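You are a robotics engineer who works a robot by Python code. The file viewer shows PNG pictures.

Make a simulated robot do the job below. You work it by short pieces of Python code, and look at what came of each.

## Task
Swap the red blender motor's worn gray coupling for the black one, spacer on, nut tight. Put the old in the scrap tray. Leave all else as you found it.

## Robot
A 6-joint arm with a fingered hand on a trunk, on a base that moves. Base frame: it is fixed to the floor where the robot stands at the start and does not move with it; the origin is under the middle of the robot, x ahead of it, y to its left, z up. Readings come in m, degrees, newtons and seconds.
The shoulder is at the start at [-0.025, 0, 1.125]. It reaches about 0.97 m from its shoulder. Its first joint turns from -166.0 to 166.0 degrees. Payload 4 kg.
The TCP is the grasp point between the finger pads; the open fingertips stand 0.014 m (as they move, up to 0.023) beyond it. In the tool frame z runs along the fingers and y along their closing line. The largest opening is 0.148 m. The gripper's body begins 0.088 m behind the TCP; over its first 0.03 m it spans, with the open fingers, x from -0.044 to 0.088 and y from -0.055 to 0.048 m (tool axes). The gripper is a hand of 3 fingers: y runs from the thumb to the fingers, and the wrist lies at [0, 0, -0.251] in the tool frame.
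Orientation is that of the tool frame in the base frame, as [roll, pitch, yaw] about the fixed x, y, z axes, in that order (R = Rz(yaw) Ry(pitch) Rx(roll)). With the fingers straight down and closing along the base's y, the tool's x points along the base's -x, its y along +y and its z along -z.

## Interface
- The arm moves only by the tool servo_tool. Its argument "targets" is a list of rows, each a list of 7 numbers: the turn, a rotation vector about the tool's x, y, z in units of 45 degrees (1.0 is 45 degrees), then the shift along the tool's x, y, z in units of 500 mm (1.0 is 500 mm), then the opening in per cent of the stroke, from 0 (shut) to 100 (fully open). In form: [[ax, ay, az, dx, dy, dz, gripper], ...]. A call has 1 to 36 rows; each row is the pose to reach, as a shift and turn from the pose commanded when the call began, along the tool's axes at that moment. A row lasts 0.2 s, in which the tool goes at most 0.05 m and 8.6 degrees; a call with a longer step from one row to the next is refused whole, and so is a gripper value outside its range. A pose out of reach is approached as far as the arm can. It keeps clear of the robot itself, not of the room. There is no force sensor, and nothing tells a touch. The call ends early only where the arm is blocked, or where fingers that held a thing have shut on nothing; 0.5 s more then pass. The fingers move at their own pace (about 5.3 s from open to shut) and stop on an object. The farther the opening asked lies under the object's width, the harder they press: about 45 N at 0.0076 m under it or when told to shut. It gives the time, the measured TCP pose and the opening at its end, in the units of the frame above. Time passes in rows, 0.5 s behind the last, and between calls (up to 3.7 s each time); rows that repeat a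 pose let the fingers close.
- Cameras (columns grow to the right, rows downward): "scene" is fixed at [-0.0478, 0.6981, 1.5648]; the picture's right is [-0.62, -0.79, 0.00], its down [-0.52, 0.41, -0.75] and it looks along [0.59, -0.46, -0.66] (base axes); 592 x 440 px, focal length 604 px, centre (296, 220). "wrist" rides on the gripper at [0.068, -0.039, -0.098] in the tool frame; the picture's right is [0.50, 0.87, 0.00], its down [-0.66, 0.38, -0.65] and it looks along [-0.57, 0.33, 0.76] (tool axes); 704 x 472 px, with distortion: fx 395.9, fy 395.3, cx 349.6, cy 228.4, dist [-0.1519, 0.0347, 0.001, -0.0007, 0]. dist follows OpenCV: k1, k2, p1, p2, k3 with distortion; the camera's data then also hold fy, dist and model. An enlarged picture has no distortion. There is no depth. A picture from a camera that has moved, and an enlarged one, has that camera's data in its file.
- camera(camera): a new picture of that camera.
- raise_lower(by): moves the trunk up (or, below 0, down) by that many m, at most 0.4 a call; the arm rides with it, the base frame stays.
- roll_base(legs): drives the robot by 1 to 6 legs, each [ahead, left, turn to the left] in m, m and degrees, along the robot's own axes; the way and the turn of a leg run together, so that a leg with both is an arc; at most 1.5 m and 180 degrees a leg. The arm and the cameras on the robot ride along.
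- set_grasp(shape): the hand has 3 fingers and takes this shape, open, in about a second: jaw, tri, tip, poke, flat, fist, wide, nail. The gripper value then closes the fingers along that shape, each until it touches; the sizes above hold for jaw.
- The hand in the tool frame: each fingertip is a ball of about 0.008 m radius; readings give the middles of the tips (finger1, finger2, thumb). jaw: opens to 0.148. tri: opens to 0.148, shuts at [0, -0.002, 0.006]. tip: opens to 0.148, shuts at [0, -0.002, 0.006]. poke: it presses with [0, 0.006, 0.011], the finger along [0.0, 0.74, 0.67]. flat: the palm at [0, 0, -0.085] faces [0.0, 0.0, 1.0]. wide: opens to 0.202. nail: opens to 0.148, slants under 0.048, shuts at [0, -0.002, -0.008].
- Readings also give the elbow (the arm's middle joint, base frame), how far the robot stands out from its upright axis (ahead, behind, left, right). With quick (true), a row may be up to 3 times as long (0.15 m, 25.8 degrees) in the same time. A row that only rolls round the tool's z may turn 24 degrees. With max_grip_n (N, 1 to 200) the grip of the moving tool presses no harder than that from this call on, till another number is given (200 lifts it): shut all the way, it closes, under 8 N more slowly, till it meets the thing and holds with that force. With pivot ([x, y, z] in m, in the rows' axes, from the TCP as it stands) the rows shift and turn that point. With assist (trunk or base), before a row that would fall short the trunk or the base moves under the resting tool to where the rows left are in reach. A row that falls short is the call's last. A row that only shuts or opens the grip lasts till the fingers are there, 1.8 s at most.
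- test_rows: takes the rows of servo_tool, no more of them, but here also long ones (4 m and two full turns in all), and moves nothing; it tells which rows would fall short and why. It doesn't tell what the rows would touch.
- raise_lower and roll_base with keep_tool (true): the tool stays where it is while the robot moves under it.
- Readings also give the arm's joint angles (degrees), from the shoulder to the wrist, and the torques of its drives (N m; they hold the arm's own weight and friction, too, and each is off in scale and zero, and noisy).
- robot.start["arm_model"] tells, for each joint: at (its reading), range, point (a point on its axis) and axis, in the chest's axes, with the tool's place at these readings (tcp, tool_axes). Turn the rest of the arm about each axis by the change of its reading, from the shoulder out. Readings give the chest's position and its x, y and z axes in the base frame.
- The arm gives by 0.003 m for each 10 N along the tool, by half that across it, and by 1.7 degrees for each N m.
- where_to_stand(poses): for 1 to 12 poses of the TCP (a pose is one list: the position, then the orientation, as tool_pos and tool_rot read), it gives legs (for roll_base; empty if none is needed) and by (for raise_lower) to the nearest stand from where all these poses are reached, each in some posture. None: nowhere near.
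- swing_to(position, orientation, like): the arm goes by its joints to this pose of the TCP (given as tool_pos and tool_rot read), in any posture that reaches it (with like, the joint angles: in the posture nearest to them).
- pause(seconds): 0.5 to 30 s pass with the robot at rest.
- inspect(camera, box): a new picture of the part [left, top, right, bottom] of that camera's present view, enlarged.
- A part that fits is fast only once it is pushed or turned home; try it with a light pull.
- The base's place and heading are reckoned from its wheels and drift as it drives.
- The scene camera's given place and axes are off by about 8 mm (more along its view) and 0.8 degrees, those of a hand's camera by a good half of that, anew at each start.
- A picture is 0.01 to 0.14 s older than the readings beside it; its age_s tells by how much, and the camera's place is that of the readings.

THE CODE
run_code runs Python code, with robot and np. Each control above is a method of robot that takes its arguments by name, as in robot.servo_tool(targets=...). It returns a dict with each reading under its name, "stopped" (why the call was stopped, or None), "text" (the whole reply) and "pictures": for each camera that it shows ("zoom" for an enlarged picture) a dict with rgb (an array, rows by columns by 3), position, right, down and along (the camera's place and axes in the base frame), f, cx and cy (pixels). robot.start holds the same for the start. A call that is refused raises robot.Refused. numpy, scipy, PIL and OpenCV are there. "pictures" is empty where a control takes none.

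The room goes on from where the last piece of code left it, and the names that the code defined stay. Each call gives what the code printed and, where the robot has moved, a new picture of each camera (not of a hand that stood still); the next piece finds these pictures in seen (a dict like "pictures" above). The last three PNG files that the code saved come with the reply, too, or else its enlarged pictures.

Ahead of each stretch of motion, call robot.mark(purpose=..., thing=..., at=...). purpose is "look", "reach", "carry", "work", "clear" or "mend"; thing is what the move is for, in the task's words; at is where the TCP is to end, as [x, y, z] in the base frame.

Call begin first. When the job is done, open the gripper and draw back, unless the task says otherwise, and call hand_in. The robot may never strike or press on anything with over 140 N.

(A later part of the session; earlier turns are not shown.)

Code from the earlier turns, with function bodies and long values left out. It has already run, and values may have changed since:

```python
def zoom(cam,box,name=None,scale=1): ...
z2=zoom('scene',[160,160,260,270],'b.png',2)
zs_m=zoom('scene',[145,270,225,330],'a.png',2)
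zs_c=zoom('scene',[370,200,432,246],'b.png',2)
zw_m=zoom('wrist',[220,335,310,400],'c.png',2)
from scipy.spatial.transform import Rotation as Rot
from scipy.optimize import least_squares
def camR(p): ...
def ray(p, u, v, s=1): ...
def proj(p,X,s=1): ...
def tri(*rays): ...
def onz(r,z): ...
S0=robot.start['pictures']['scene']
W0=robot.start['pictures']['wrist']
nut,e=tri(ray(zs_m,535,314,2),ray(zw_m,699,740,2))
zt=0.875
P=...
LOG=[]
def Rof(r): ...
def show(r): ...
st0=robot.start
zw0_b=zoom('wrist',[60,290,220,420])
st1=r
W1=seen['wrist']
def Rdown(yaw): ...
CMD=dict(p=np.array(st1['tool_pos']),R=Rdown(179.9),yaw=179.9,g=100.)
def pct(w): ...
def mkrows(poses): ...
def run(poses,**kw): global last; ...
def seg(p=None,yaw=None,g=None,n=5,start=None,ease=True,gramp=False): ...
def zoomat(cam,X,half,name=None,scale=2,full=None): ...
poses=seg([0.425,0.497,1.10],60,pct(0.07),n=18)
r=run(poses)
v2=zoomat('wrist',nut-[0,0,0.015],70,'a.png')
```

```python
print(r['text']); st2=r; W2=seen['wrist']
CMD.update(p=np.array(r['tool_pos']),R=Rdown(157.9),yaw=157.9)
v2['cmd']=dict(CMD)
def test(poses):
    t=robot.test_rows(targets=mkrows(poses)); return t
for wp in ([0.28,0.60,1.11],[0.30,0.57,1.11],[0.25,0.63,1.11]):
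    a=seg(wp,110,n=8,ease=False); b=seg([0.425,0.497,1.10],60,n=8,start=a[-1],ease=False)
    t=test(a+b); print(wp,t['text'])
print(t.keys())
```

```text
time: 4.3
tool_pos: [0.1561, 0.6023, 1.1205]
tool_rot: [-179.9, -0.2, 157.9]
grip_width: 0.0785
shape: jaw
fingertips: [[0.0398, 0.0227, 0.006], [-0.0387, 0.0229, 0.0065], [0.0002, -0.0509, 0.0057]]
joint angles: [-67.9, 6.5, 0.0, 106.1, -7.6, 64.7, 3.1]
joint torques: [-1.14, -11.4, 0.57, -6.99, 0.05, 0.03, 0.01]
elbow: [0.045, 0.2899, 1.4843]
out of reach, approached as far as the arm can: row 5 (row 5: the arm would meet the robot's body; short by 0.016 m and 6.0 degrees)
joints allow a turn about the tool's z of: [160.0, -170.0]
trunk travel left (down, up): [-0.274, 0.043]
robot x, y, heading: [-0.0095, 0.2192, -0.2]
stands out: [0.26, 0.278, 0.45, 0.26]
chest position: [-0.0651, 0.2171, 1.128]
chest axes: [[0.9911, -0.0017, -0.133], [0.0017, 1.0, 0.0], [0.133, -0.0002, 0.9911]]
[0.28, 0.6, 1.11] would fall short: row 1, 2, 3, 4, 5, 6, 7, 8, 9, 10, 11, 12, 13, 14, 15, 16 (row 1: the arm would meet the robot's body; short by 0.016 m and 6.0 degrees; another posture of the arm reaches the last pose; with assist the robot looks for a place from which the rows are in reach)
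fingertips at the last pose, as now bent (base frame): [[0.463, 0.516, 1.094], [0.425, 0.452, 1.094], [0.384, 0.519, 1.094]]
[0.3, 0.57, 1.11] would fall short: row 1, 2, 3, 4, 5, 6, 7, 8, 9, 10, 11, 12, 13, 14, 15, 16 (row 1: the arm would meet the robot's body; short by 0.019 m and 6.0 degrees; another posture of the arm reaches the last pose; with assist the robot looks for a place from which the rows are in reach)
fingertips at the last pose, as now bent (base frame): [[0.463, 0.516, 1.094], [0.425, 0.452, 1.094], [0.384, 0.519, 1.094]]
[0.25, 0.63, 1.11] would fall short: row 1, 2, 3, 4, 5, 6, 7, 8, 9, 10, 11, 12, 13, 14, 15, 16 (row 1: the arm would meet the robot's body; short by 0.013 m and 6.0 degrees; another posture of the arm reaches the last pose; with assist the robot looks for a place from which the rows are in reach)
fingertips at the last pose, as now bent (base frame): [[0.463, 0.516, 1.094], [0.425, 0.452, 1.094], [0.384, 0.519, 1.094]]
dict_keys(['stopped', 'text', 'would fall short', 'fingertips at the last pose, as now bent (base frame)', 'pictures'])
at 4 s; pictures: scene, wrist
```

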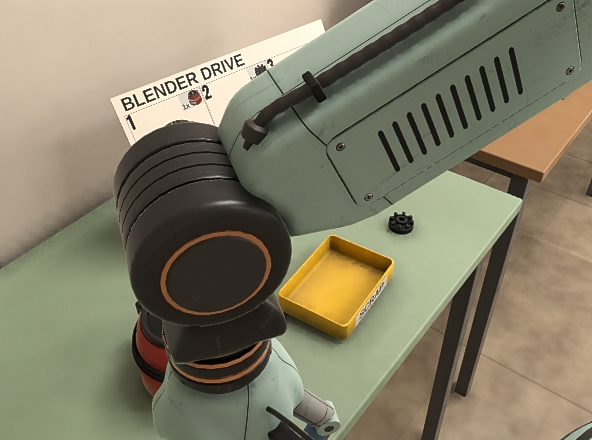

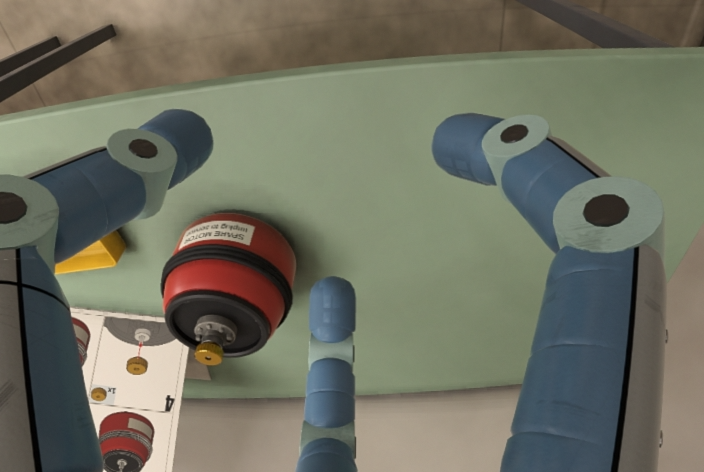

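```python
sh=np.array([-0.0354,0.2171])
def pol(rad,hd,z): return [sh[0]+rad*np.cos(np.radians(hd)),sh[1]+rad*np.sin(np.radians(hd)),z]
print(np.hypot(*(CMD['p'][:2]-sh)),np.degrees(np.arctan2(*(CMD['p'][:2]-sh)[::-1])))
print('roll only',test(seg(None,100,n=8))['would fall short'])
for z in (1.12,1.05,0.9):
  for rad in (0.45,0.48,0.52,0.56,0.62):
    hds=list(range(64,-31,-4))
    poses=[(np.array(pol(rad,h,z)),157.9+(h-64),CMD['g']) for h in hds]
    print(z,rad,test(poses)['would fall short'])
```

```text
0.43017588263406864 63.56599206560695
roll only row 2, 3, 4, 5, 6, 7, 8 (row 2: the arm would meet the robot's body; short by 0.0 m and 8.0 degrees; the last pose is in reach with the trunk moved by -0.05 m; with assist the robot looks for a place from which the rows are in reach)
1.12 0.45 row 1, 2, 3, 4, 5, 6, 7 (row 1: the arm would meet the robot's body; short by 0.02 m and 0.0 degrees; another posture of the arm reaches the last pose; with assist the robot looks for a place from which the rows are in reach)
1.12 0.48 row 1, 2, 3, 4, 5, 6, 7, 8, 9 (row 1: the arm would meet the robot's body; short by 0.05 m and 0.0 degrees; another posture of the arm reaches the last pose; with assist the robot looks for a place from which the rows are in reach)
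1.12 0.52 row 1, 2, 3, 4, 5, 6, 7, 8, 9, 10, 11 (row 1: the arm would meet the robot's body; short by 0.09 m and 0.0 degrees; another posture of the arm reaches the last pose; with assist the robot looks for a place from which the rows are in reach)
1.12 0.56 row 1, 2, 3, 4, 5, 6, 7, 8, 9, 10, 11, 12 (row 1: the arm would meet the robot's body; short by 0.13 m and 0.0 degrees; another posture of the arm reaches the last pose; with assist the robot looks for a place from which the rows are in reach)
1.12 0.62 row 1, 2, 3, 4, 5, 6, 7, 8, 9, 10, 11, 12, 13, 14 (row 1: the arm would meet the robot's body; short by 0.19 m and 0.0 degrees; another posture of the arm reaches the last pose; with assist the robot looks for a place from which the rows are in reach)
1.05 0.45 row 1, 2, 3, 4, 5, 6, 7, 8, 9 (row 1: the arm would meet the robot's body; short by 0.073 m and 0.0 degrees; another posture of the arm reaches the last pose; with assist the robot looks for a place from which the rows are in reach)
1.05 0.48 row 1, 2, 3, 4, 5, 6, 7, 8, 9, 10 (row 1: the arm would meet the robot's body; short by 0.086 m and 0.0 degrees; another posture of the arm reaches the last pose; with assist the robot looks for a place from which the rows are in reach)
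1.05 0.52 row 1, 2, 3, 4, 5, 6, 7, 8, 9, 10, 11, 12 (row 1: the arm would meet the robot's body; short by 0.114 m and 0.0 degrees; another posture of the arm reaches the last pose; with assist the robot looks for a place from which the rows are in reach)
1.05 0.56 row 1, 2, 3, 4, 5, 6, 7, 8, 9, 10, 11, 12, 13 (row 1: the arm would meet the robot's body; short by 0.148 m and 0.0 degrees; another posture of the arm reaches the last pose; with assist the robot looks for a place from which the rows are in reach)
1.05 0.62 row 1, 2, 3, 4, 5, 6, 7, 8, 9, 10, 11, 12, 13, 14 (row 1: the arm would meet the robot's body; short by 0.202 m and 0.0 degrees; another posture of the arm reaches the last pose; with assist the robot looks for a place from which the rows are in reach)
0.9 0.45 row 1, 2, 3, 4, 5, 6, 7, 8, 9, 10, 11, 12, 13 (row 1: the arm would meet the robot's body; short by 0.22 m and 0.0 degrees; another posture of the arm reaches the last pose; with assist the robot looks for a place from which the rows are in reach)
0.9 0.48 row 1, 2, 3, 4, 5, 6, 7, 8, 9, 10, 11, 12, 13, 14 (row 1: the arm would meet the robot's body; short by 0.225 m and 0.0 degrees; another posture of the arm reaches the last pose; with assist the robot looks for a place from which the rows are in reach)
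0.9 0.52 row 1, 2, 3, 4, 5, 6, 7, 8, 9, 10, 11, 12, 13, 14, 15 (row 1: the arm would meet the robot's body; short by 0.237 m and 0.0 degrees; another posture of the arm reaches the last pose; with assist the robot looks for a place from which the rows are in reach)
0.9 0.56 row 1, 2, 3, 4, 5, 6, 7, 8, 9, 10, 11, 12, 13, 14, 15 (row 1: the arm would meet the robot's body; short by 0.255 m and 0.0 degrees; another posture of the arm reaches the last pose; with assist the robot looks for a place from which the rows are in reach)
0.9 0.62 row 1, 2, 3, 4, 5, 6, 7, 8, 9, 10, 11, 12, 13, 14, 15, 16 (row 1: the arm would meet the robot's body; short by 0.29 m and 0.0 degrees; another posture of the arm reaches the last pose; with assist the robot looks for a place from which the rows are in reach)
at 4 s; pictures: scene, wrist
```

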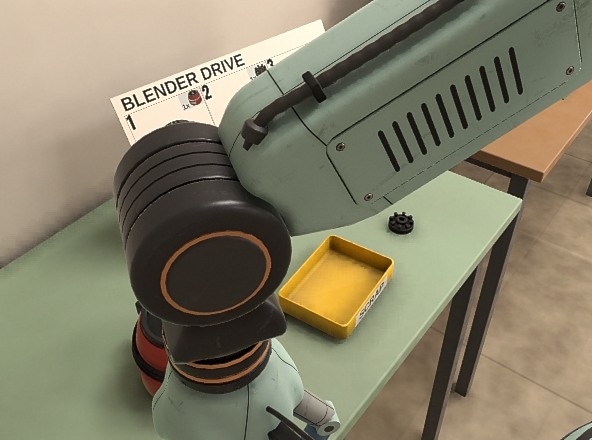

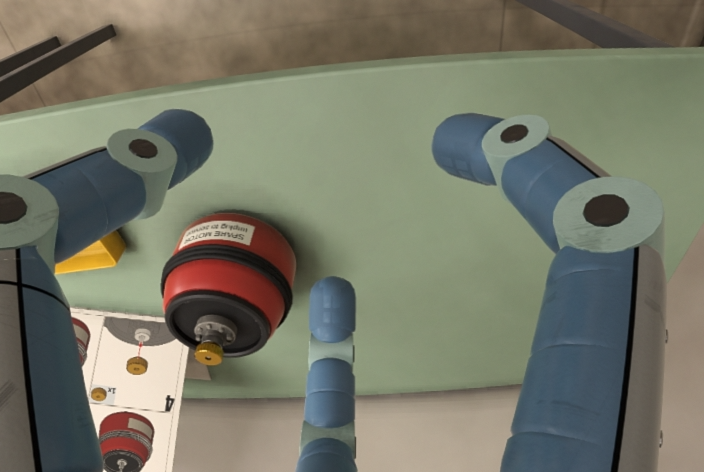

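```python
def T(poses): 
    s=test(poses)['would fall short']; return s
for d in (-1,-2,-4,-6,-8,-10,-14,-20,-24,-40,-90,-160,1,2,5,10,24,60,120,160):
    print('roll',d,T(seg(None,157.9+d,n=1)))
for ax in range(3):
    for d in (-0.02,-0.003,0.003,0.02):
        dp=np.zeros(3);dp[ax]=d
        print(dp,T(seg(CMD['p']+dp,n=1)))
print(T(seg(None,157.9-36,n=36,ease=False)))
print(T(seg(None,157.9+170,n=34,ease=False)))
```

```text
Traceback (most recent call last):
  File "code10", line 5, in <module>
    print('roll',d,T(seg(None,157.9+d,n=1)))
                   ~^^^^^^^^^^^^^^^^^^^^^^^
  File "code10", line 3, in T
    s=test(poses)['would fall short']; return s
      ~~~~~~~~~~~^^^^^^^^^^^^^^^^^^^^
KeyError: 'would fall short'
at 4 s; pictures: scene, wrist
```

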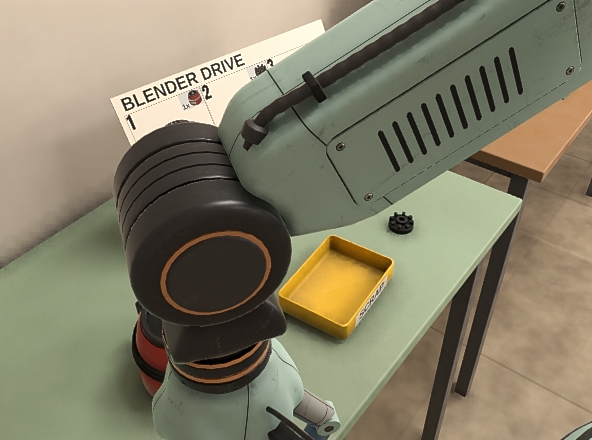

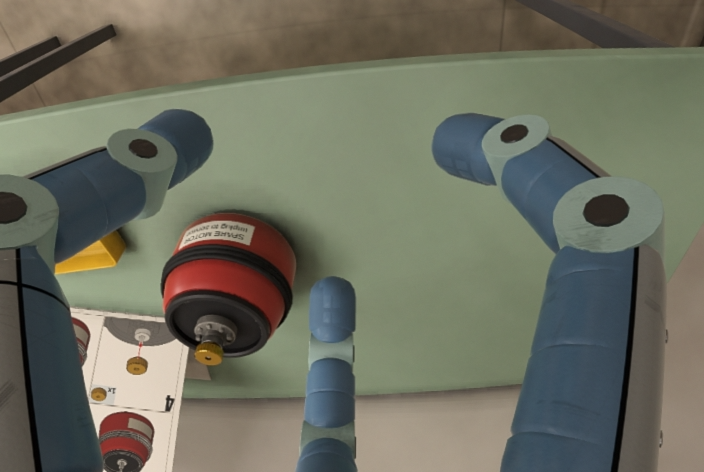

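```python
def T(poses): 
    return test(poses).get('would fall short')
for d in (-1,-2,-4,-6,-8,-10,-14,-20,-24,-40,-90,-160,1,2,5,10,24,60,120,160):
    print('roll',d,T(seg(None,157.9+d,n=1)))
for ax in range(3):
    for d in (-0.02,-0.003,0.003,0.02):
        dp=np.zeros(3);dp[ax]=d
        print(dp,T(seg(CMD['p']+dp,n=1)))
print(T(seg(None,157.9-36,n=36,ease=False)))
print(T(seg(None,157.9+170,n=34,ease=False)))
```

```text
roll -1 None
roll -2 None
roll -4 None
roll -6 None
roll -8 None
roll -10 row 1 (row 1: the arm would meet the robot's body; short by 0.0 m and 6.0 degrees; the last pose is in reach with the trunk moved by -0.05 m; with assist the robot looks for a place from which the rows are in reach)
roll -14 row 1 (row 1: the arm would meet the robot's body; short by 0.0 m and 8.0 degrees; the last pose is in reach with the trunk moved by -0.05 m; with assist the robot looks for a place from which the rows are in reach)
roll -20 row 1 (row 1: the arm would meet the robot's body; short by 0.0 m and 15.0 degrees; the last pose is in reach with the trunk moved by -0.05 m; with assist the robot looks for a place from which the rows are in reach)
roll -24 row 1 (row 1: the arm would meet the robot's body; short by 0.0 m and 18.0 degrees; the last pose is in reach with the trunk moved by -0.05 m; with assist the robot looks for a place from which the rows are in reach)
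roll -40 row 1 (row 1: the arm would meet the robot's body; short by 0.0 m and 34.0 degrees; the last pose is in reach with the trunk moved by -0.05 m; with assist the robot looks for a place from which the rows are in reach)
roll -90 row 1 (row 1: the arm would meet the robot's body; short by 0.0 m and 84.0 degrees; the last pose is in reach with the trunk moved by -0.05 m; with assist the robot looks for a place from which the rows are in reach)
roll -160 row 1 (row 1: the arm would meet the robot's body; short by 0.0 m and 153.0 degrees; the last pose is in reach with the trunk moved by -0.05 m; with assist the robot looks for a place from which the rows are in reach)
roll 1 None
roll 2 None
roll 5 None
roll 10 row 1 (row 1: the arm would meet the robot's body; short by 0.0 m and 6.0 degrees; the last pose is in reach with the trunk moved by -0.05 m; with assist the robot looks for a place from which the rows are in reach)
roll 24 row 1 (row 1: the arm would meet the robot's body; short by 0.0 m and 17.0 degrees; the last pose is in reach with the trunk moved by -0.05 m; with assist the robot looks for a place from which the rows are in reach)
roll 60 row 1 (row 1: the arm would meet the robot's body; short by 0.0 m and 53.0 degrees; the last pose is in reach with the trunk moved by -0.05 m; with assist the robot looks for a place from which the rows are in reach)
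roll 120 row 1 (row 1: the arm would meet the robot's body; short by 0.0 m and 113.0 degrees; the last pose is in reach with the trunk moved by -0.05 m; with assist the robot looks for a place from which the rows are in reach)
roll 160 row 1 (row 1: the arm would meet the robot's body; short by 0.0 m and 153.0 degrees; the last pose is in reach with the trunk moved by -0.05 m; with assist the robot looks for a place from which the rows are in reach)
[-0.02  0.    0.  ] None
[-0.003  0.     0.   ] None
[0.003 0.    0.   ] row 1 (row 1: the arm would meet the robot's body; short by 0.003 m and 0.0 degrees; the last pose is in reach with the trunk moved by -0.05 m; with assist the robot looks for a place from which the rows are in reach)
[0.02 0.   0.  ] row 1 (row 1: the arm would meet the robot's body; short by 0.02 m and 0.0 degrees; the last pose is in reach with the trunk moved by -0.05 m; with assist the robot looks for a place from which the rows are in reach)
[ 0.   -0.02  0.  ] None
[ 0.    -0.003  0.   ] None
[0.    0.003 0.   ] row 1 (row 1: the arm would meet the robot's body; short by 0.003 m and 0.0 degrees; the last pose is in reach with the trunk moved by -0.05 m; with assist the robot looks for a place from which the rows are in reach)
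[0.   0.02 0.  ] row 1 (row 1: the arm would meet the robot's body; short by 0.02 m and 0.0 degrees; the last pose is in reach with the trunk moved by -0.05 m; with assist the robot looks for a place from which the rows are in reach)
[ 0.    0.   -0.02] row 1 (row 1: the arm would meet the robot's body; short by 0.019 m and 0.0 degrees; the last pose is in reach with the trunk moved by -0.05 m; with assist the robot looks for a place from which the rows are in reach)
[ 0.     0.    -0.003] None
[0.    0.    0.003] None
[0.   0.   0.02] None
row 4, 5, 9, 10, 11, 12, 13, 14, 15, 16, 17, 18, 19, 20, 24, 25, 30, 31, 32, 33, 34, 35 (row 4: the arm would meet the robot's body; short by 0.0 m and 3.0 degrees; the last pose is in reach with the trunk moved by -0.05 m; with assist the robot looks for a place from which the rows are in reach)
row 2, 3, 4, 5, 7, 8, 9, 10, 11, 12, 13, 14, 15, 16, 17, 18, 19, 20, 22, 23, 24, 25, 27, 28, 29, 30, 31, 32, 33, 34 (row 2: the arm would meet the robot's body; short by 0.0 m and 6.0 degrees; the last pose is in reach with the trunk moved by -0.05 m; with assist the robot looks for a place from which the rows are in reach)
at 4 s; pictures: scene, wrist
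```

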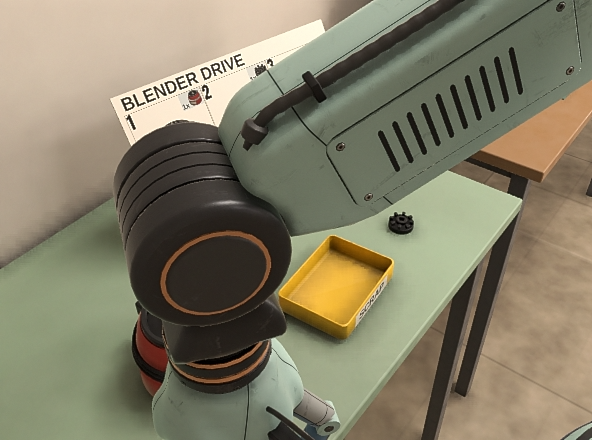

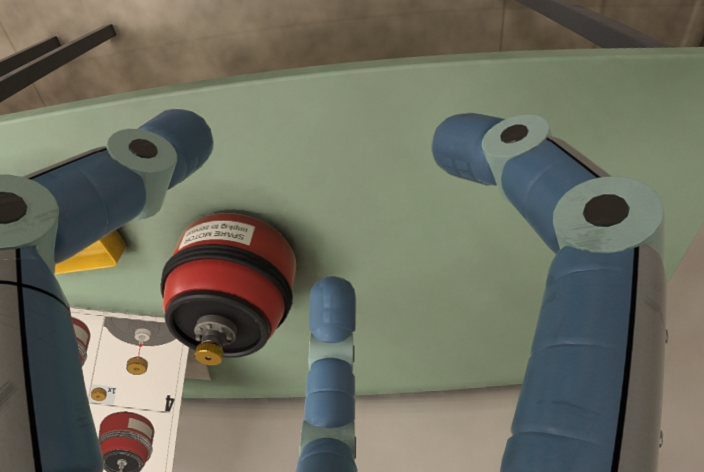

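```python
for wp in ([0.20,0.56,1.125],[0.22,0.54,1.125],[0.26,0.51,1.125],[0.30,0.48,1.12]):
    a=seg(wp,130,n=5,ease=False); b=seg([0.425,0.497,1.10],60,n=10,start=a[-1],ease=False)
    print(wp,T(a+b))
for z in (1.10,1.0,0.885):
  for rad in (0.42,0.48,0.54,0.60,0.66):
    hds=list(range(0,69,2))
    poses=[(np.array(pol(0.43,0,1.12)),100,CMD['g'])]+[(np.array(pol(rad,h,z)),100+h,CMD['g']) for h in hds]
    s=T(poses)
    if s: 
        rows=[int(x) for x in s.split('(')[0].replace('row','').split(',')]
        print(z,rad,[hds[i-2] for i in rows],s.split('(')[1][:50])
    else: print(z,rad,'free')
```

```text
[0.2, 0.56, 1.125] None
[0.22, 0.54, 1.125] None
[0.26, 0.51, 1.125] None
[0.3, 0.48, 1.12] None
1.1 0.42 [60] row 32: the arm would meet the robot's body; short
1.1 0.48 free
1.1 0.54 free
1.1 0.6 free
1.1 0.66 free
1.0 0.42 free
1.0 0.48 free
1.0 0.54 free
1.0 0.6 free
1.0 0.66 free
0.885 0.42 free
0.885 0.48 free
0.885 0.54 free
0.885 0.6 free
0.885 0.66 free
at 4 s; pictures: scene, wrist
```

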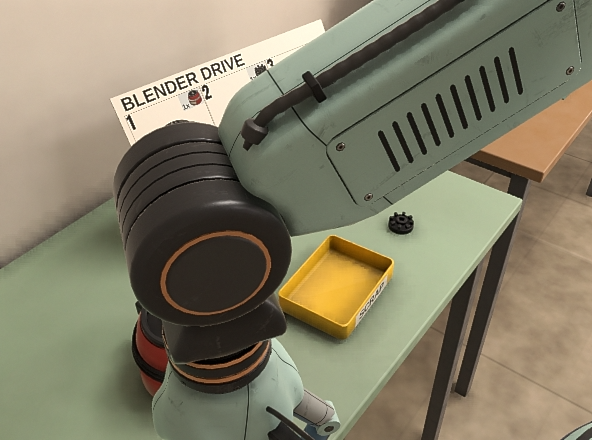

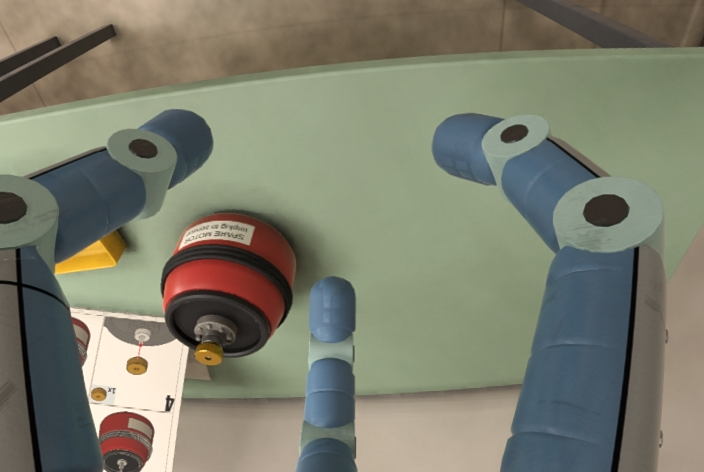

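```python
_run=run
def run(poses,**kw):
    s=T(poses)
    if s: raise RuntimeError('not run: '+s)
    r=_run(poses,**kw)
    if 'out of reach' in r['text'] or 'blocked' in r['text']: print(r['text'])
    return r
def bez(pts,yaw=None,g=None,n=12,start=None,gramp=False,yspan=(0,1)):
    p0,y0,g0=start if start else (CMD['p'],CMD['yaw'],CMD['g'])
    yaw=y0 if yaw is None else yaw; g=g0 if g is None else g
    P=np.array([p0]+[list(p) for p in pts],float)
    def B(t):
        Q=P.copy()
        while len(Q)>1: Q=Q[:-1]*(1-t)+Q[1:]*t
        return Q[0]
    ts=np.linspace(0,1,400);C=np.array([B(t) for t in ts]);L=np.r_[0,np.cumsum(np.linalg.norm(np.diff(C,axis=0),axis=1))];L/=L[-1]
    out=[]
    for i in range(1,n+1):
        t=i/n; s=0.35*t+0.65*(3*t*t-2*t**3)
        ty=np.clip((t-yspan[0])/(yspan[1]-yspan[0]),0,1)
        out.append((B(np.interp(s,L,ts)),y0+(yaw-y0)*ty,g0+(g-g0)*t if gramp else g))
    return out
print(tri(ray(zw_m,699,740,2),ray(v2,710,621,2)))
robot.mark(purpose='reach',thing='nut',at=[0.425,0.497,1.09])
r=run(bez([[0.25,0.51,1.125],[0.425,0.497,1.09]],50,pct(0.06),n=14))
v3=zoomat('wrist',nut-[0,0,0.02],90,'a.png')
```

```text
(array([0.448 , 0.4957, 1.0123]), [0.001678243048076133, 0.0016782430480758728])
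t 7.6 pos [0.4265 0.4974 1.0911] rot [-179.7, 0.2, 49.8] w 0.0596 stopped None
 tips [[0.0319, 0.0191, 0.0057], [-0.0318, 0.0187, 0.0063], [0.0005, -0.0379, 0.006]]
 q [-33.2, 20.9, 0.0, 85.2, -4.3, 67.9, 74.8] 
 tau [-0.97, -17.4, 0.49, -7.12, 0.06, -0.11, -0.06]
 meas-cmd mm [1.5 0.4 1.1] yaw -0.2
at 8 s; pictures: scene, wrist, a.png
```

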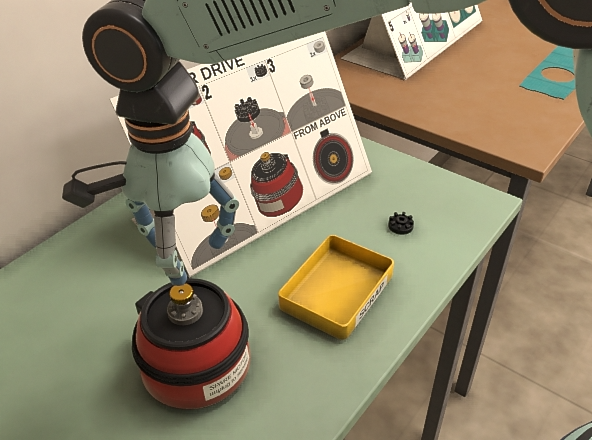

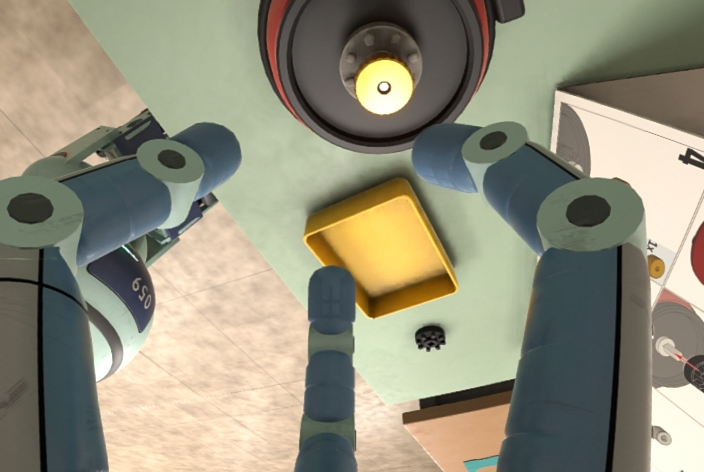

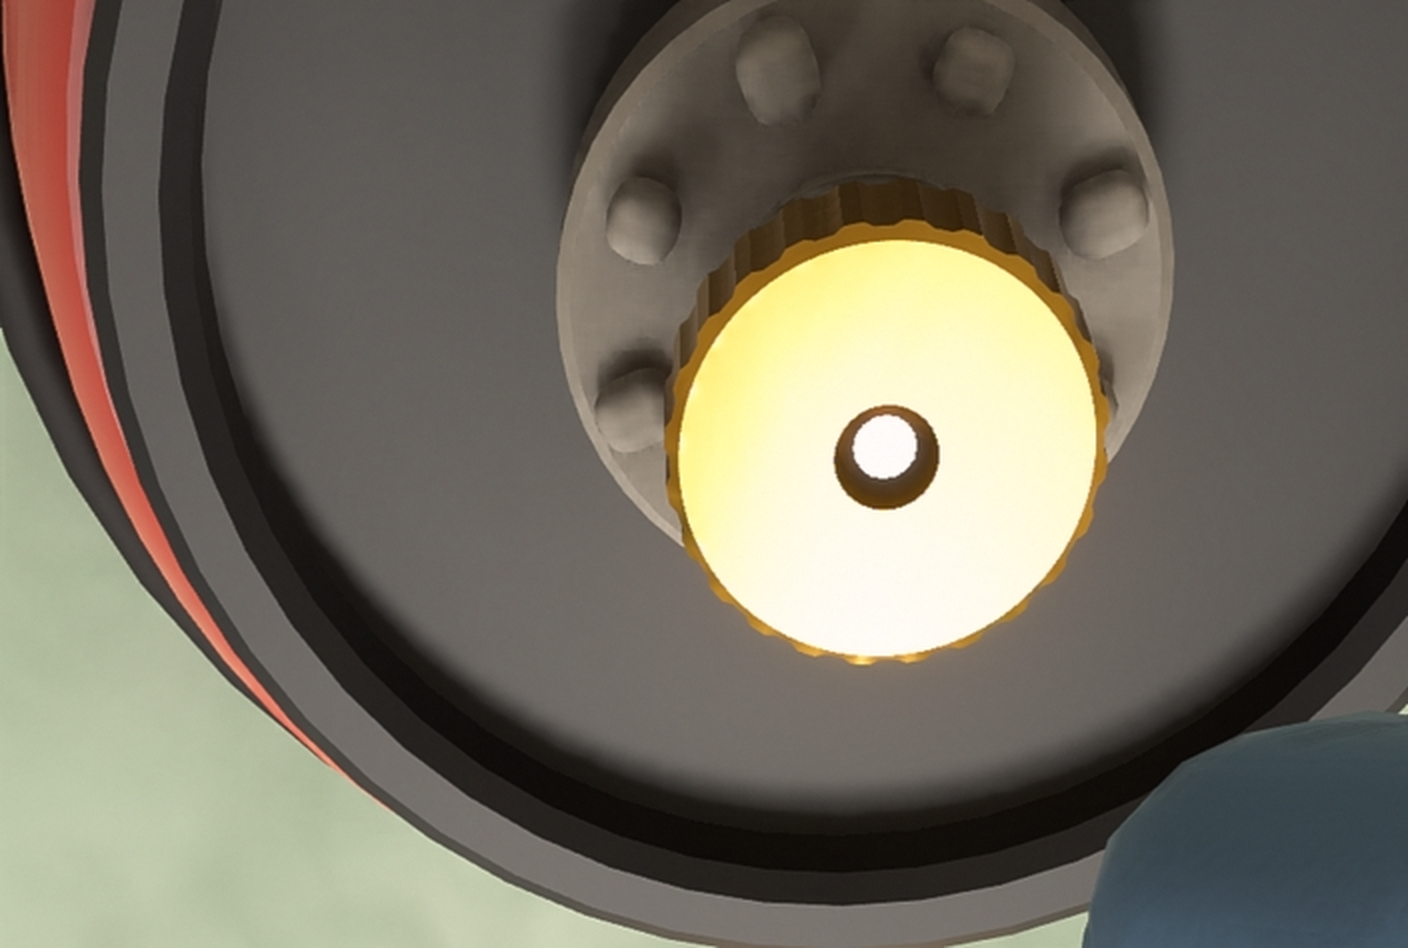

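```python
W3=seen['wrist']; S3=seen['scene']; st3=r
def zbox(cam,box,name=None,scale=2):
    p=zoom(cam,box,name,scale); p['cmd']=dict(CMD); p['state']={k:v for k,v in last.items() if k!='pictures'}; return p
v3c=zbox('wrist',[385,308,475,368],'a.png')
v3f=zbox('wrist',[130,95,540,370],'b.png')
v3k=zbox('wrist',[524,50,704,171],'c.png')
print(tri(ray(v3,887,457,2),ray(v2,710,621,2)))
print(tri(ray(v3,887,457,2),ray(zs_m,535,314,2)))
tipsW=np.array(r['fingertips'])@Rof(r).T+r['tool_pos']
print(proj(v3f,tipsW,2))
for p,s in ((W0,st0),(W1,st1),(W2,st2),(W3,st3)):
    print(Rof(s).T@(p['position']-s['tool_pos']),(Rof(s).T@camR(p)).T.ravel())
```

```text
(array([0.4444, 0.5001, 1.0111]), [0.0037599027520099325, 0.0037599027520100383])
(array([0.4448, 0.4952, 0.9877]), [0.00023301134874007144, 0.00023301134874021982])
[[1097.5689  214.2538]
 [ 751.238   612.1958]
 [ 392.0399  199.8692]]
[ 0.0672 -0.0396 -0.0989] [ 0.499   0.8666  0.0007 -0.6563  0.3783 -0.6528 -0.566   0.3253  0.7575]
[ 0.0671 -0.0403 -0.0975] [ 0.4983  0.867  -0.0015 -0.6576  0.3769 -0.6523 -0.565   0.326   0.7579]
[ 0.0667 -0.0403 -0.0977] [ 0.4981  0.8671  0.0002 -0.6561  0.377  -0.6538 -0.567   0.3255  0.7567]
[ 0.068  -0.038  -0.0981] [ 0.4998  0.8661  0.0009 -0.6546  0.3784 -0.6545 -0.5672  0.3265  0.7561]
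at 8 s; pictures: a.png, b.png, c.png
```

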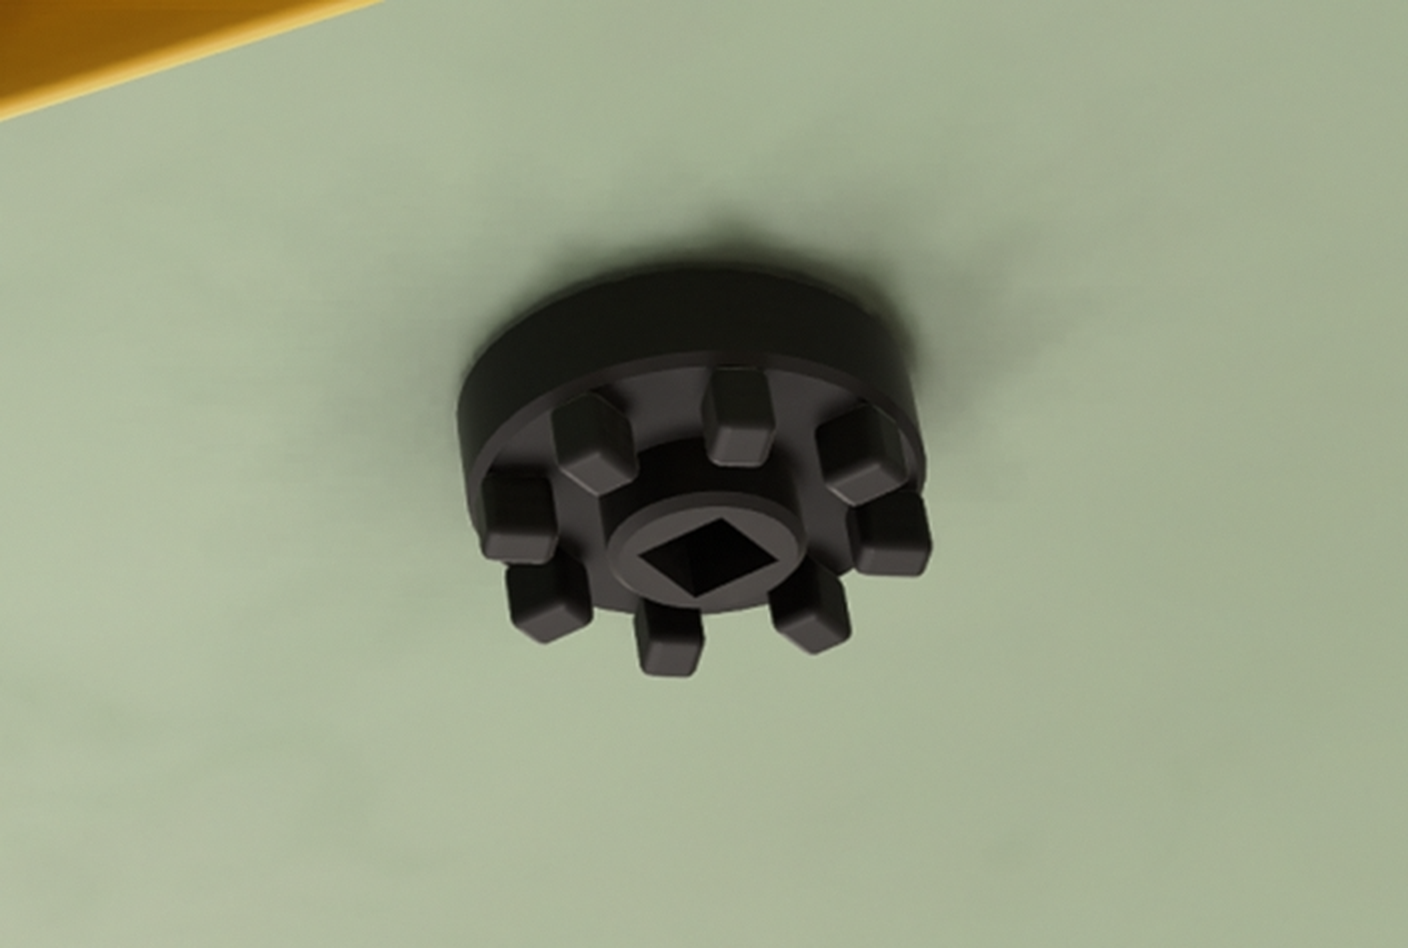

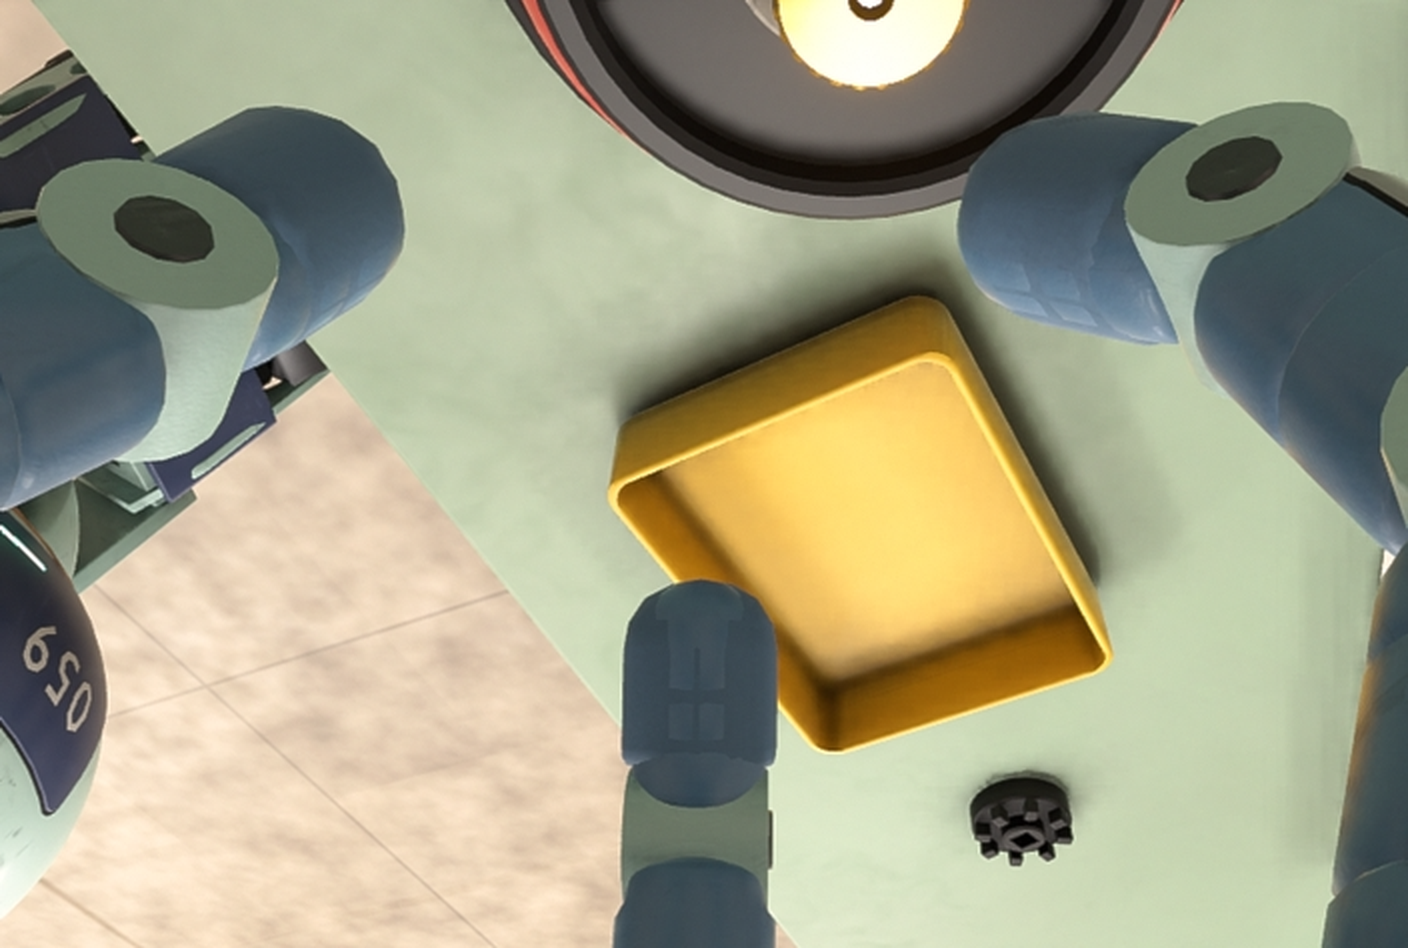

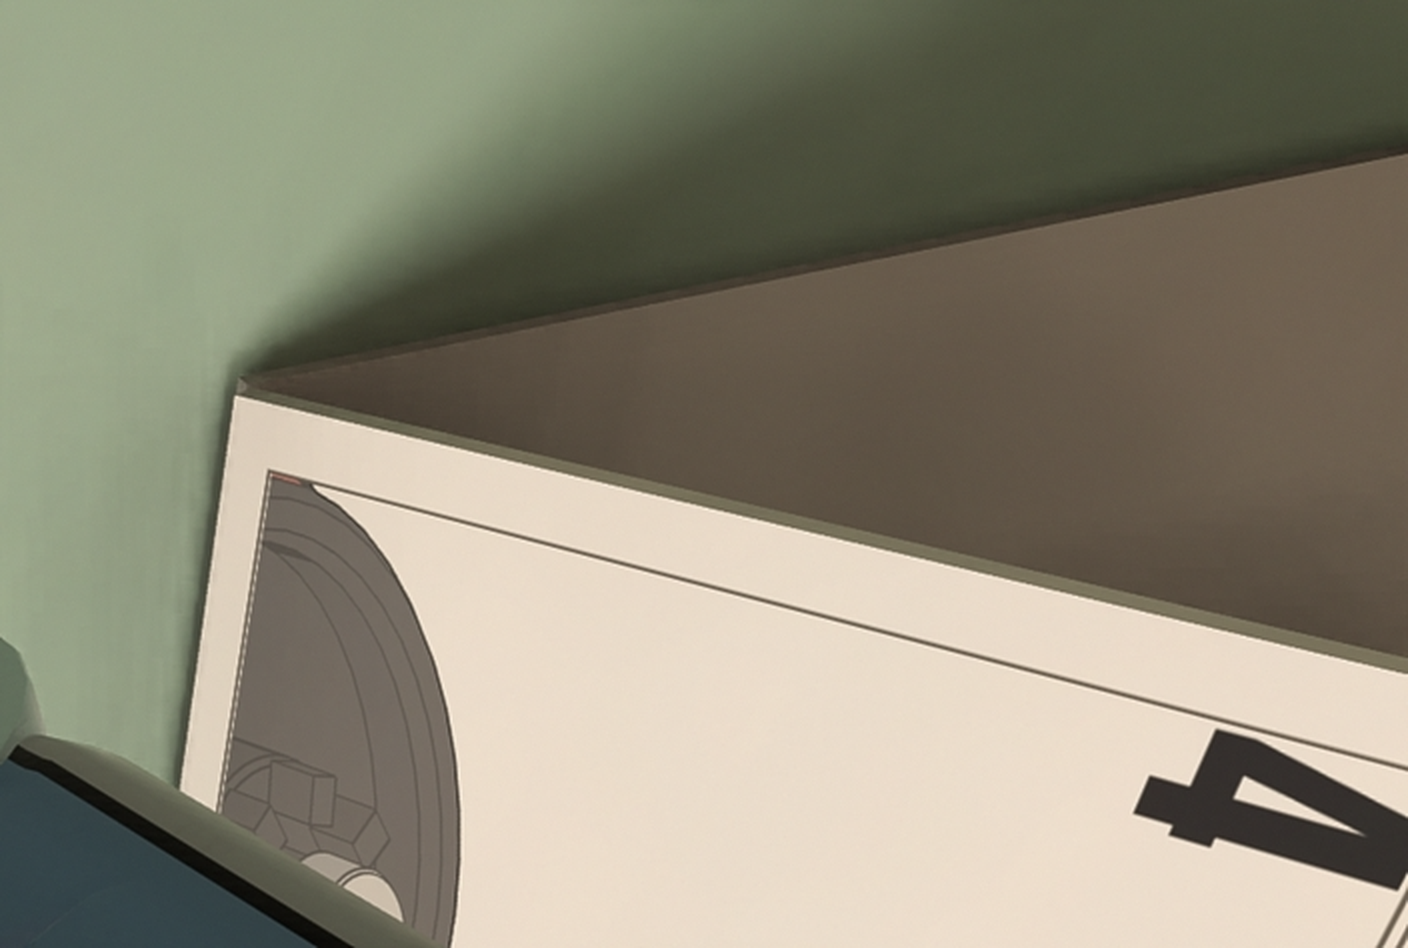

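```python
HE_p=np.array([0.0677,-0.0391,-0.098])
_a=np.array([-0.5665,0.3268,0.7565]);_r=np.array([0.5,0.866,0.]);_a-=_r*(_a@_r);_a/=np.linalg.norm(_a);_r/=np.linalg.norm(_r)
HE_R=np.array([_r,np.cross(_a,_r),_a]).T
def toolpose_from(p,s):
    # average the two noisy readings (tool pose, camera pose)
    R1=Rof(s);R2=camR(p)@HE_R.T
    R=Rot.from_matrix([R1,R2]).mean().as_matrix()
    return 0.5*(np.array(s['tool_pos'])+p['position']-R@HE_p),R
POSE={'s0':toolpose_from(W0,st0),'s2':toolpose_from(W2,st2),'s3':toolpose_from(W3,st3)}
def nrm(p,u,v,s=1):
    o,d=ray(p,u,v,s); c=camR(p).T@d; return c[:2]/c[2]
OBS=[] # (view, point, xy, sigma)
def ob(view,pt,p,u,v,s=2,sig=0.0007): OBS.append((view,pt,nrm(p,u,v,s),sig))
ob('s0','nut',zw_m,699,740);ob('s2','nut',v2,710,621);ob('s3','nut',v3,887,457);ob('scene','nut',zs_m,535,314,sig=0.0003)
ob('s0','card',zw0_b,578,114,1);ob('s3','card',v3k,234,396);ob('scene','card',zs_m,661,91,sig=0.0003)
ob('s0','cardi',zw0_b,553,124,1);ob('s3','cardi',v3k,269,470);ob('scene','cardi',z2,455,878,sig=0.0004)
ob('s2','cardb',v2,734,833);ob('scene','cardb',S0,263,439,2,0.002)
ob('s0','arrow',zw0_b,385,152,1,0.001);ob('s2','arrow',v2,45,484,2,0.001);ob('scene','arrow',z2,664,587,2,0.0006)
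ob('s0','four',zw0_b,524,404,1,0.002);ob('scene','four',z2,220,276,2,0.01)
ob('s3','bc',v3c,708,557);ob('scene','bc',zs_c,606,364,sig=0.0003)
TIPOBS=[(np.array(st3['fingertips'][0]),nrm(v3f,1058,215,2)),(np.array(st3['fingertips'][1]),nrm(v3f,700,655,2)),(np.array(st3['fingertips'][2]),nrm(v3f,300,212,2))]
EXTRA=[]
def BA(verbose=True):
    views=list(POSE);pts=sorted({o[1] for o in OBS})
    def cams(x):
        hp=HE_p+x[0:3];hR=HE_R@Rot.from_rotvec(x[3:6]).as_matrix()
        C={'scene':(S0['position']+x[6:9],camR(S0)@Rot.from_rotvec(x[9:12]).as_matrix())};TP={}
        for i,v in enumerate(views):
            p,R=POSE[v];d=x[14+6*i:20+6*i]
            p=p+d[:3];R=Rot.from_rotvec(d[3:]).as_matrix()@R
            C[v]=(p+R@hp,R@hR);TP[v]=(p,R)
        return C,hp,hR,TP
    n0=14+6*len(views)
    x0=np.zeros(n0+3*len(pts));C,_,_,_=cams(x0)
    for j,k in enumerate(pts):
        rs=[]
        for v,pt,xy,s in OBS:
            if pt==k: d=C[v][1]@np.r_[xy,1];rs.append((C[v][0],d/np.linalg.norm(d)))
        x0[n0+3*j:n0+3*j+3]=tri(*rs)[0]
    def res(x):
        C,hp,hR,TP=cams(x);out=[]
        X={k:x[n0+3*j:n0+3*j+3] for j,k in enumerate(pts)}
        for v,pt,xy,s in OBS:
            c=C[v][1].T@(X[pt]-C[v][0]);out+=list((c[:2]/c[2]-xy)/s)
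        for t,xy in TIPOBS:
            t=t+np.r_[t[:2]/np.linalg.norm(t[:2])*x[12],x[13]]
            c=hR.T@(t-hp);out+=list((c[:2]/c[2]-xy)/0.008)
        out+=list(x[0:3]/0.004)+list(x[3:6]/0.007)+list(x[6:9]/0.009)+list(x[9:12]/0.012)+list(x[12:14]/0.002)
        for i,v in enumerate(views):
            d=x[14+6*i:20+6*i]
            sg=np.array([.004,.004,.0006,.0015,.0015,.006]) if v=='s0' else np.array([.0005]*3+[.0012]*3)
            out+=list(d/sg)
        for f in EXTRA: out+=list(f(X,C,hp,hR,TP))
        return np.array(out)
    sol=least_squares(res,x0,x_scale=0.001);x=sol.x
    cov=np.linalg.pinv(sol.jac.T@sol.jac);sd=np.sqrt(np.diag(cov))
    C,hp,hR,TP=cams(x);X={k:x[n0+3*j:n0+3*j+3] for j,k in enumerate(pts)}
    if verbose:
        print('cost',2*sol.cost,'dof',len(sol.fun)-len(x),'max',np.abs(sol.fun).max())
        print('HE dp',x[:3]*1e3,sd[:3]*1e3,'dR',np.degrees(x[3:6]),np.degrees(sd[3:6]));print('scene',x[6:9]*1e3,np.degrees(x[9:12]),'tip',x[12:14]*1e3)
        for j,k in enumerate(pts): print(k,X[k],sd[n0+3*j:n0+3*j+3]*1e3)
    global CAL; CAL=dict(C=C,hp=hp,hR=hR,X=X,TP=TP)
    return CAL
BA();
```

```text
cost 26.561853227574932 dof 23 max 3.1946372240350183
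HE dp [3.1283 6.4608 1.5231] [1.299  0.9655 2.325 ] dR [ 0.4117 -0.1112 -0.1904] [0.2691 0.1893 0.2138]
scene [ 4.8246 -0.1977 -3.1123] [ 0.6744 -0.6163  0.7875] tip [ 2.1002 -0.5362]
arrow [0.6279 0.3465 0.8878] [3.7543 2.4412 4.8374]
bc [0.4747 0.07   0.8694] [2.5136 4.5173 5.1576]
card [0.6045 0.4217 0.8537] [3.0468 1.9845 5.0553]
cardb [0.7918 0.4319 0.8549] [11.5028  4.0472  8.869 ]
cardi [0.6082 0.4128 0.8601] [3.0756 2.0461 4.9733]
four [0.6249 0.4439 0.9851] [16.8907  2.9165  7.8219]
nut [0.4507 0.5024 1.0046] [0.9116 1.1747 2.8456]
at 8 s; pictures: none, as the robot has not moved
```

```python
robot.mark(purpose='reach',thing='nut',at=[0.4507,0.5024,1.035])
r=run(bez([[0.4497,0.502,1.08],[0.4497,0.502,1.035]],-42,pct(0.046),n=12))
st4=r;W4=r['pictures']['wrist']
v4=zbox('wrist',[230,70,430,204],'a.png')
v4f=zbox('wrist',[130,95,540,370],'b.png')
s4=zbox('scene',[135,240,235,314],'c.png')
```

```text
t 10.4 pos [0.4491 0.5007 1.0356] rot [179.8, -0.2, -42.4] w 0.0458 stopped None
 tips [[0.0274, 0.0142, 0.0053], [-0.0265, 0.0146, 0.0058], [0.0011, -0.0308, 0.0069]]
 q [-32.0, 26.8, 0.0, 84.9, -4.8, 62.0, 166.3] 
 tau [-1.09, -18.74, 0.41, -7.41, 0.03, 0.02, -0.05]
 meas-cmd mm [-0.6 -1.3  0.6] yaw -0.4
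Traceback (most recent call last):
  File "code16", line 4, in <module>
    st4=r;W4=r['pictures']['wrist']
             ~~~~~~~~~~~~~^^^^^^^^^
KeyError: 'wrist'
at 10 s; pictures: scene, wrist
```

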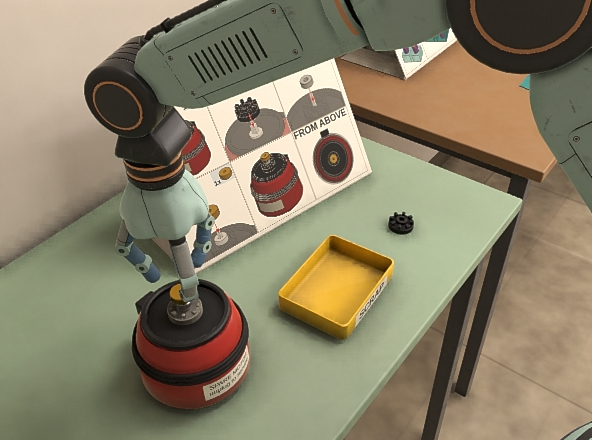

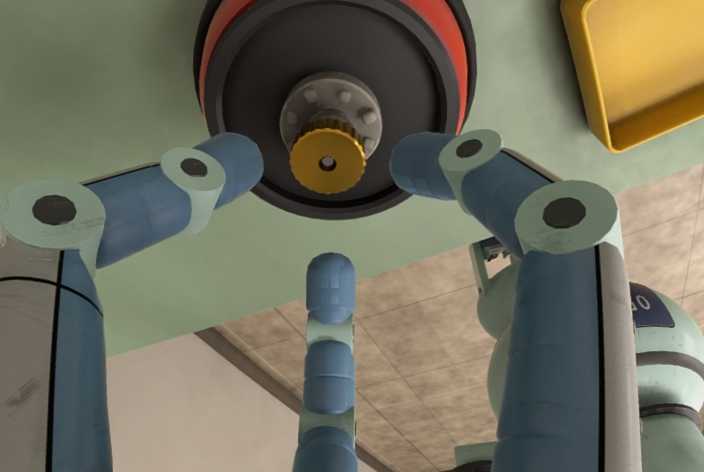

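```python
W4=seen['wrist']
v4=zbox('wrist',[230,65,430,199],'a.png')
v4f=zbox('wrist',[130,95,540,370],'b.png')
s4=zbox('scene',[125,240,235,322],'c.png')
v4r=zbox('wrist',[160,0,504,230])
```

```text
at 10 s; pictures: a.png, b.png, c.png
```

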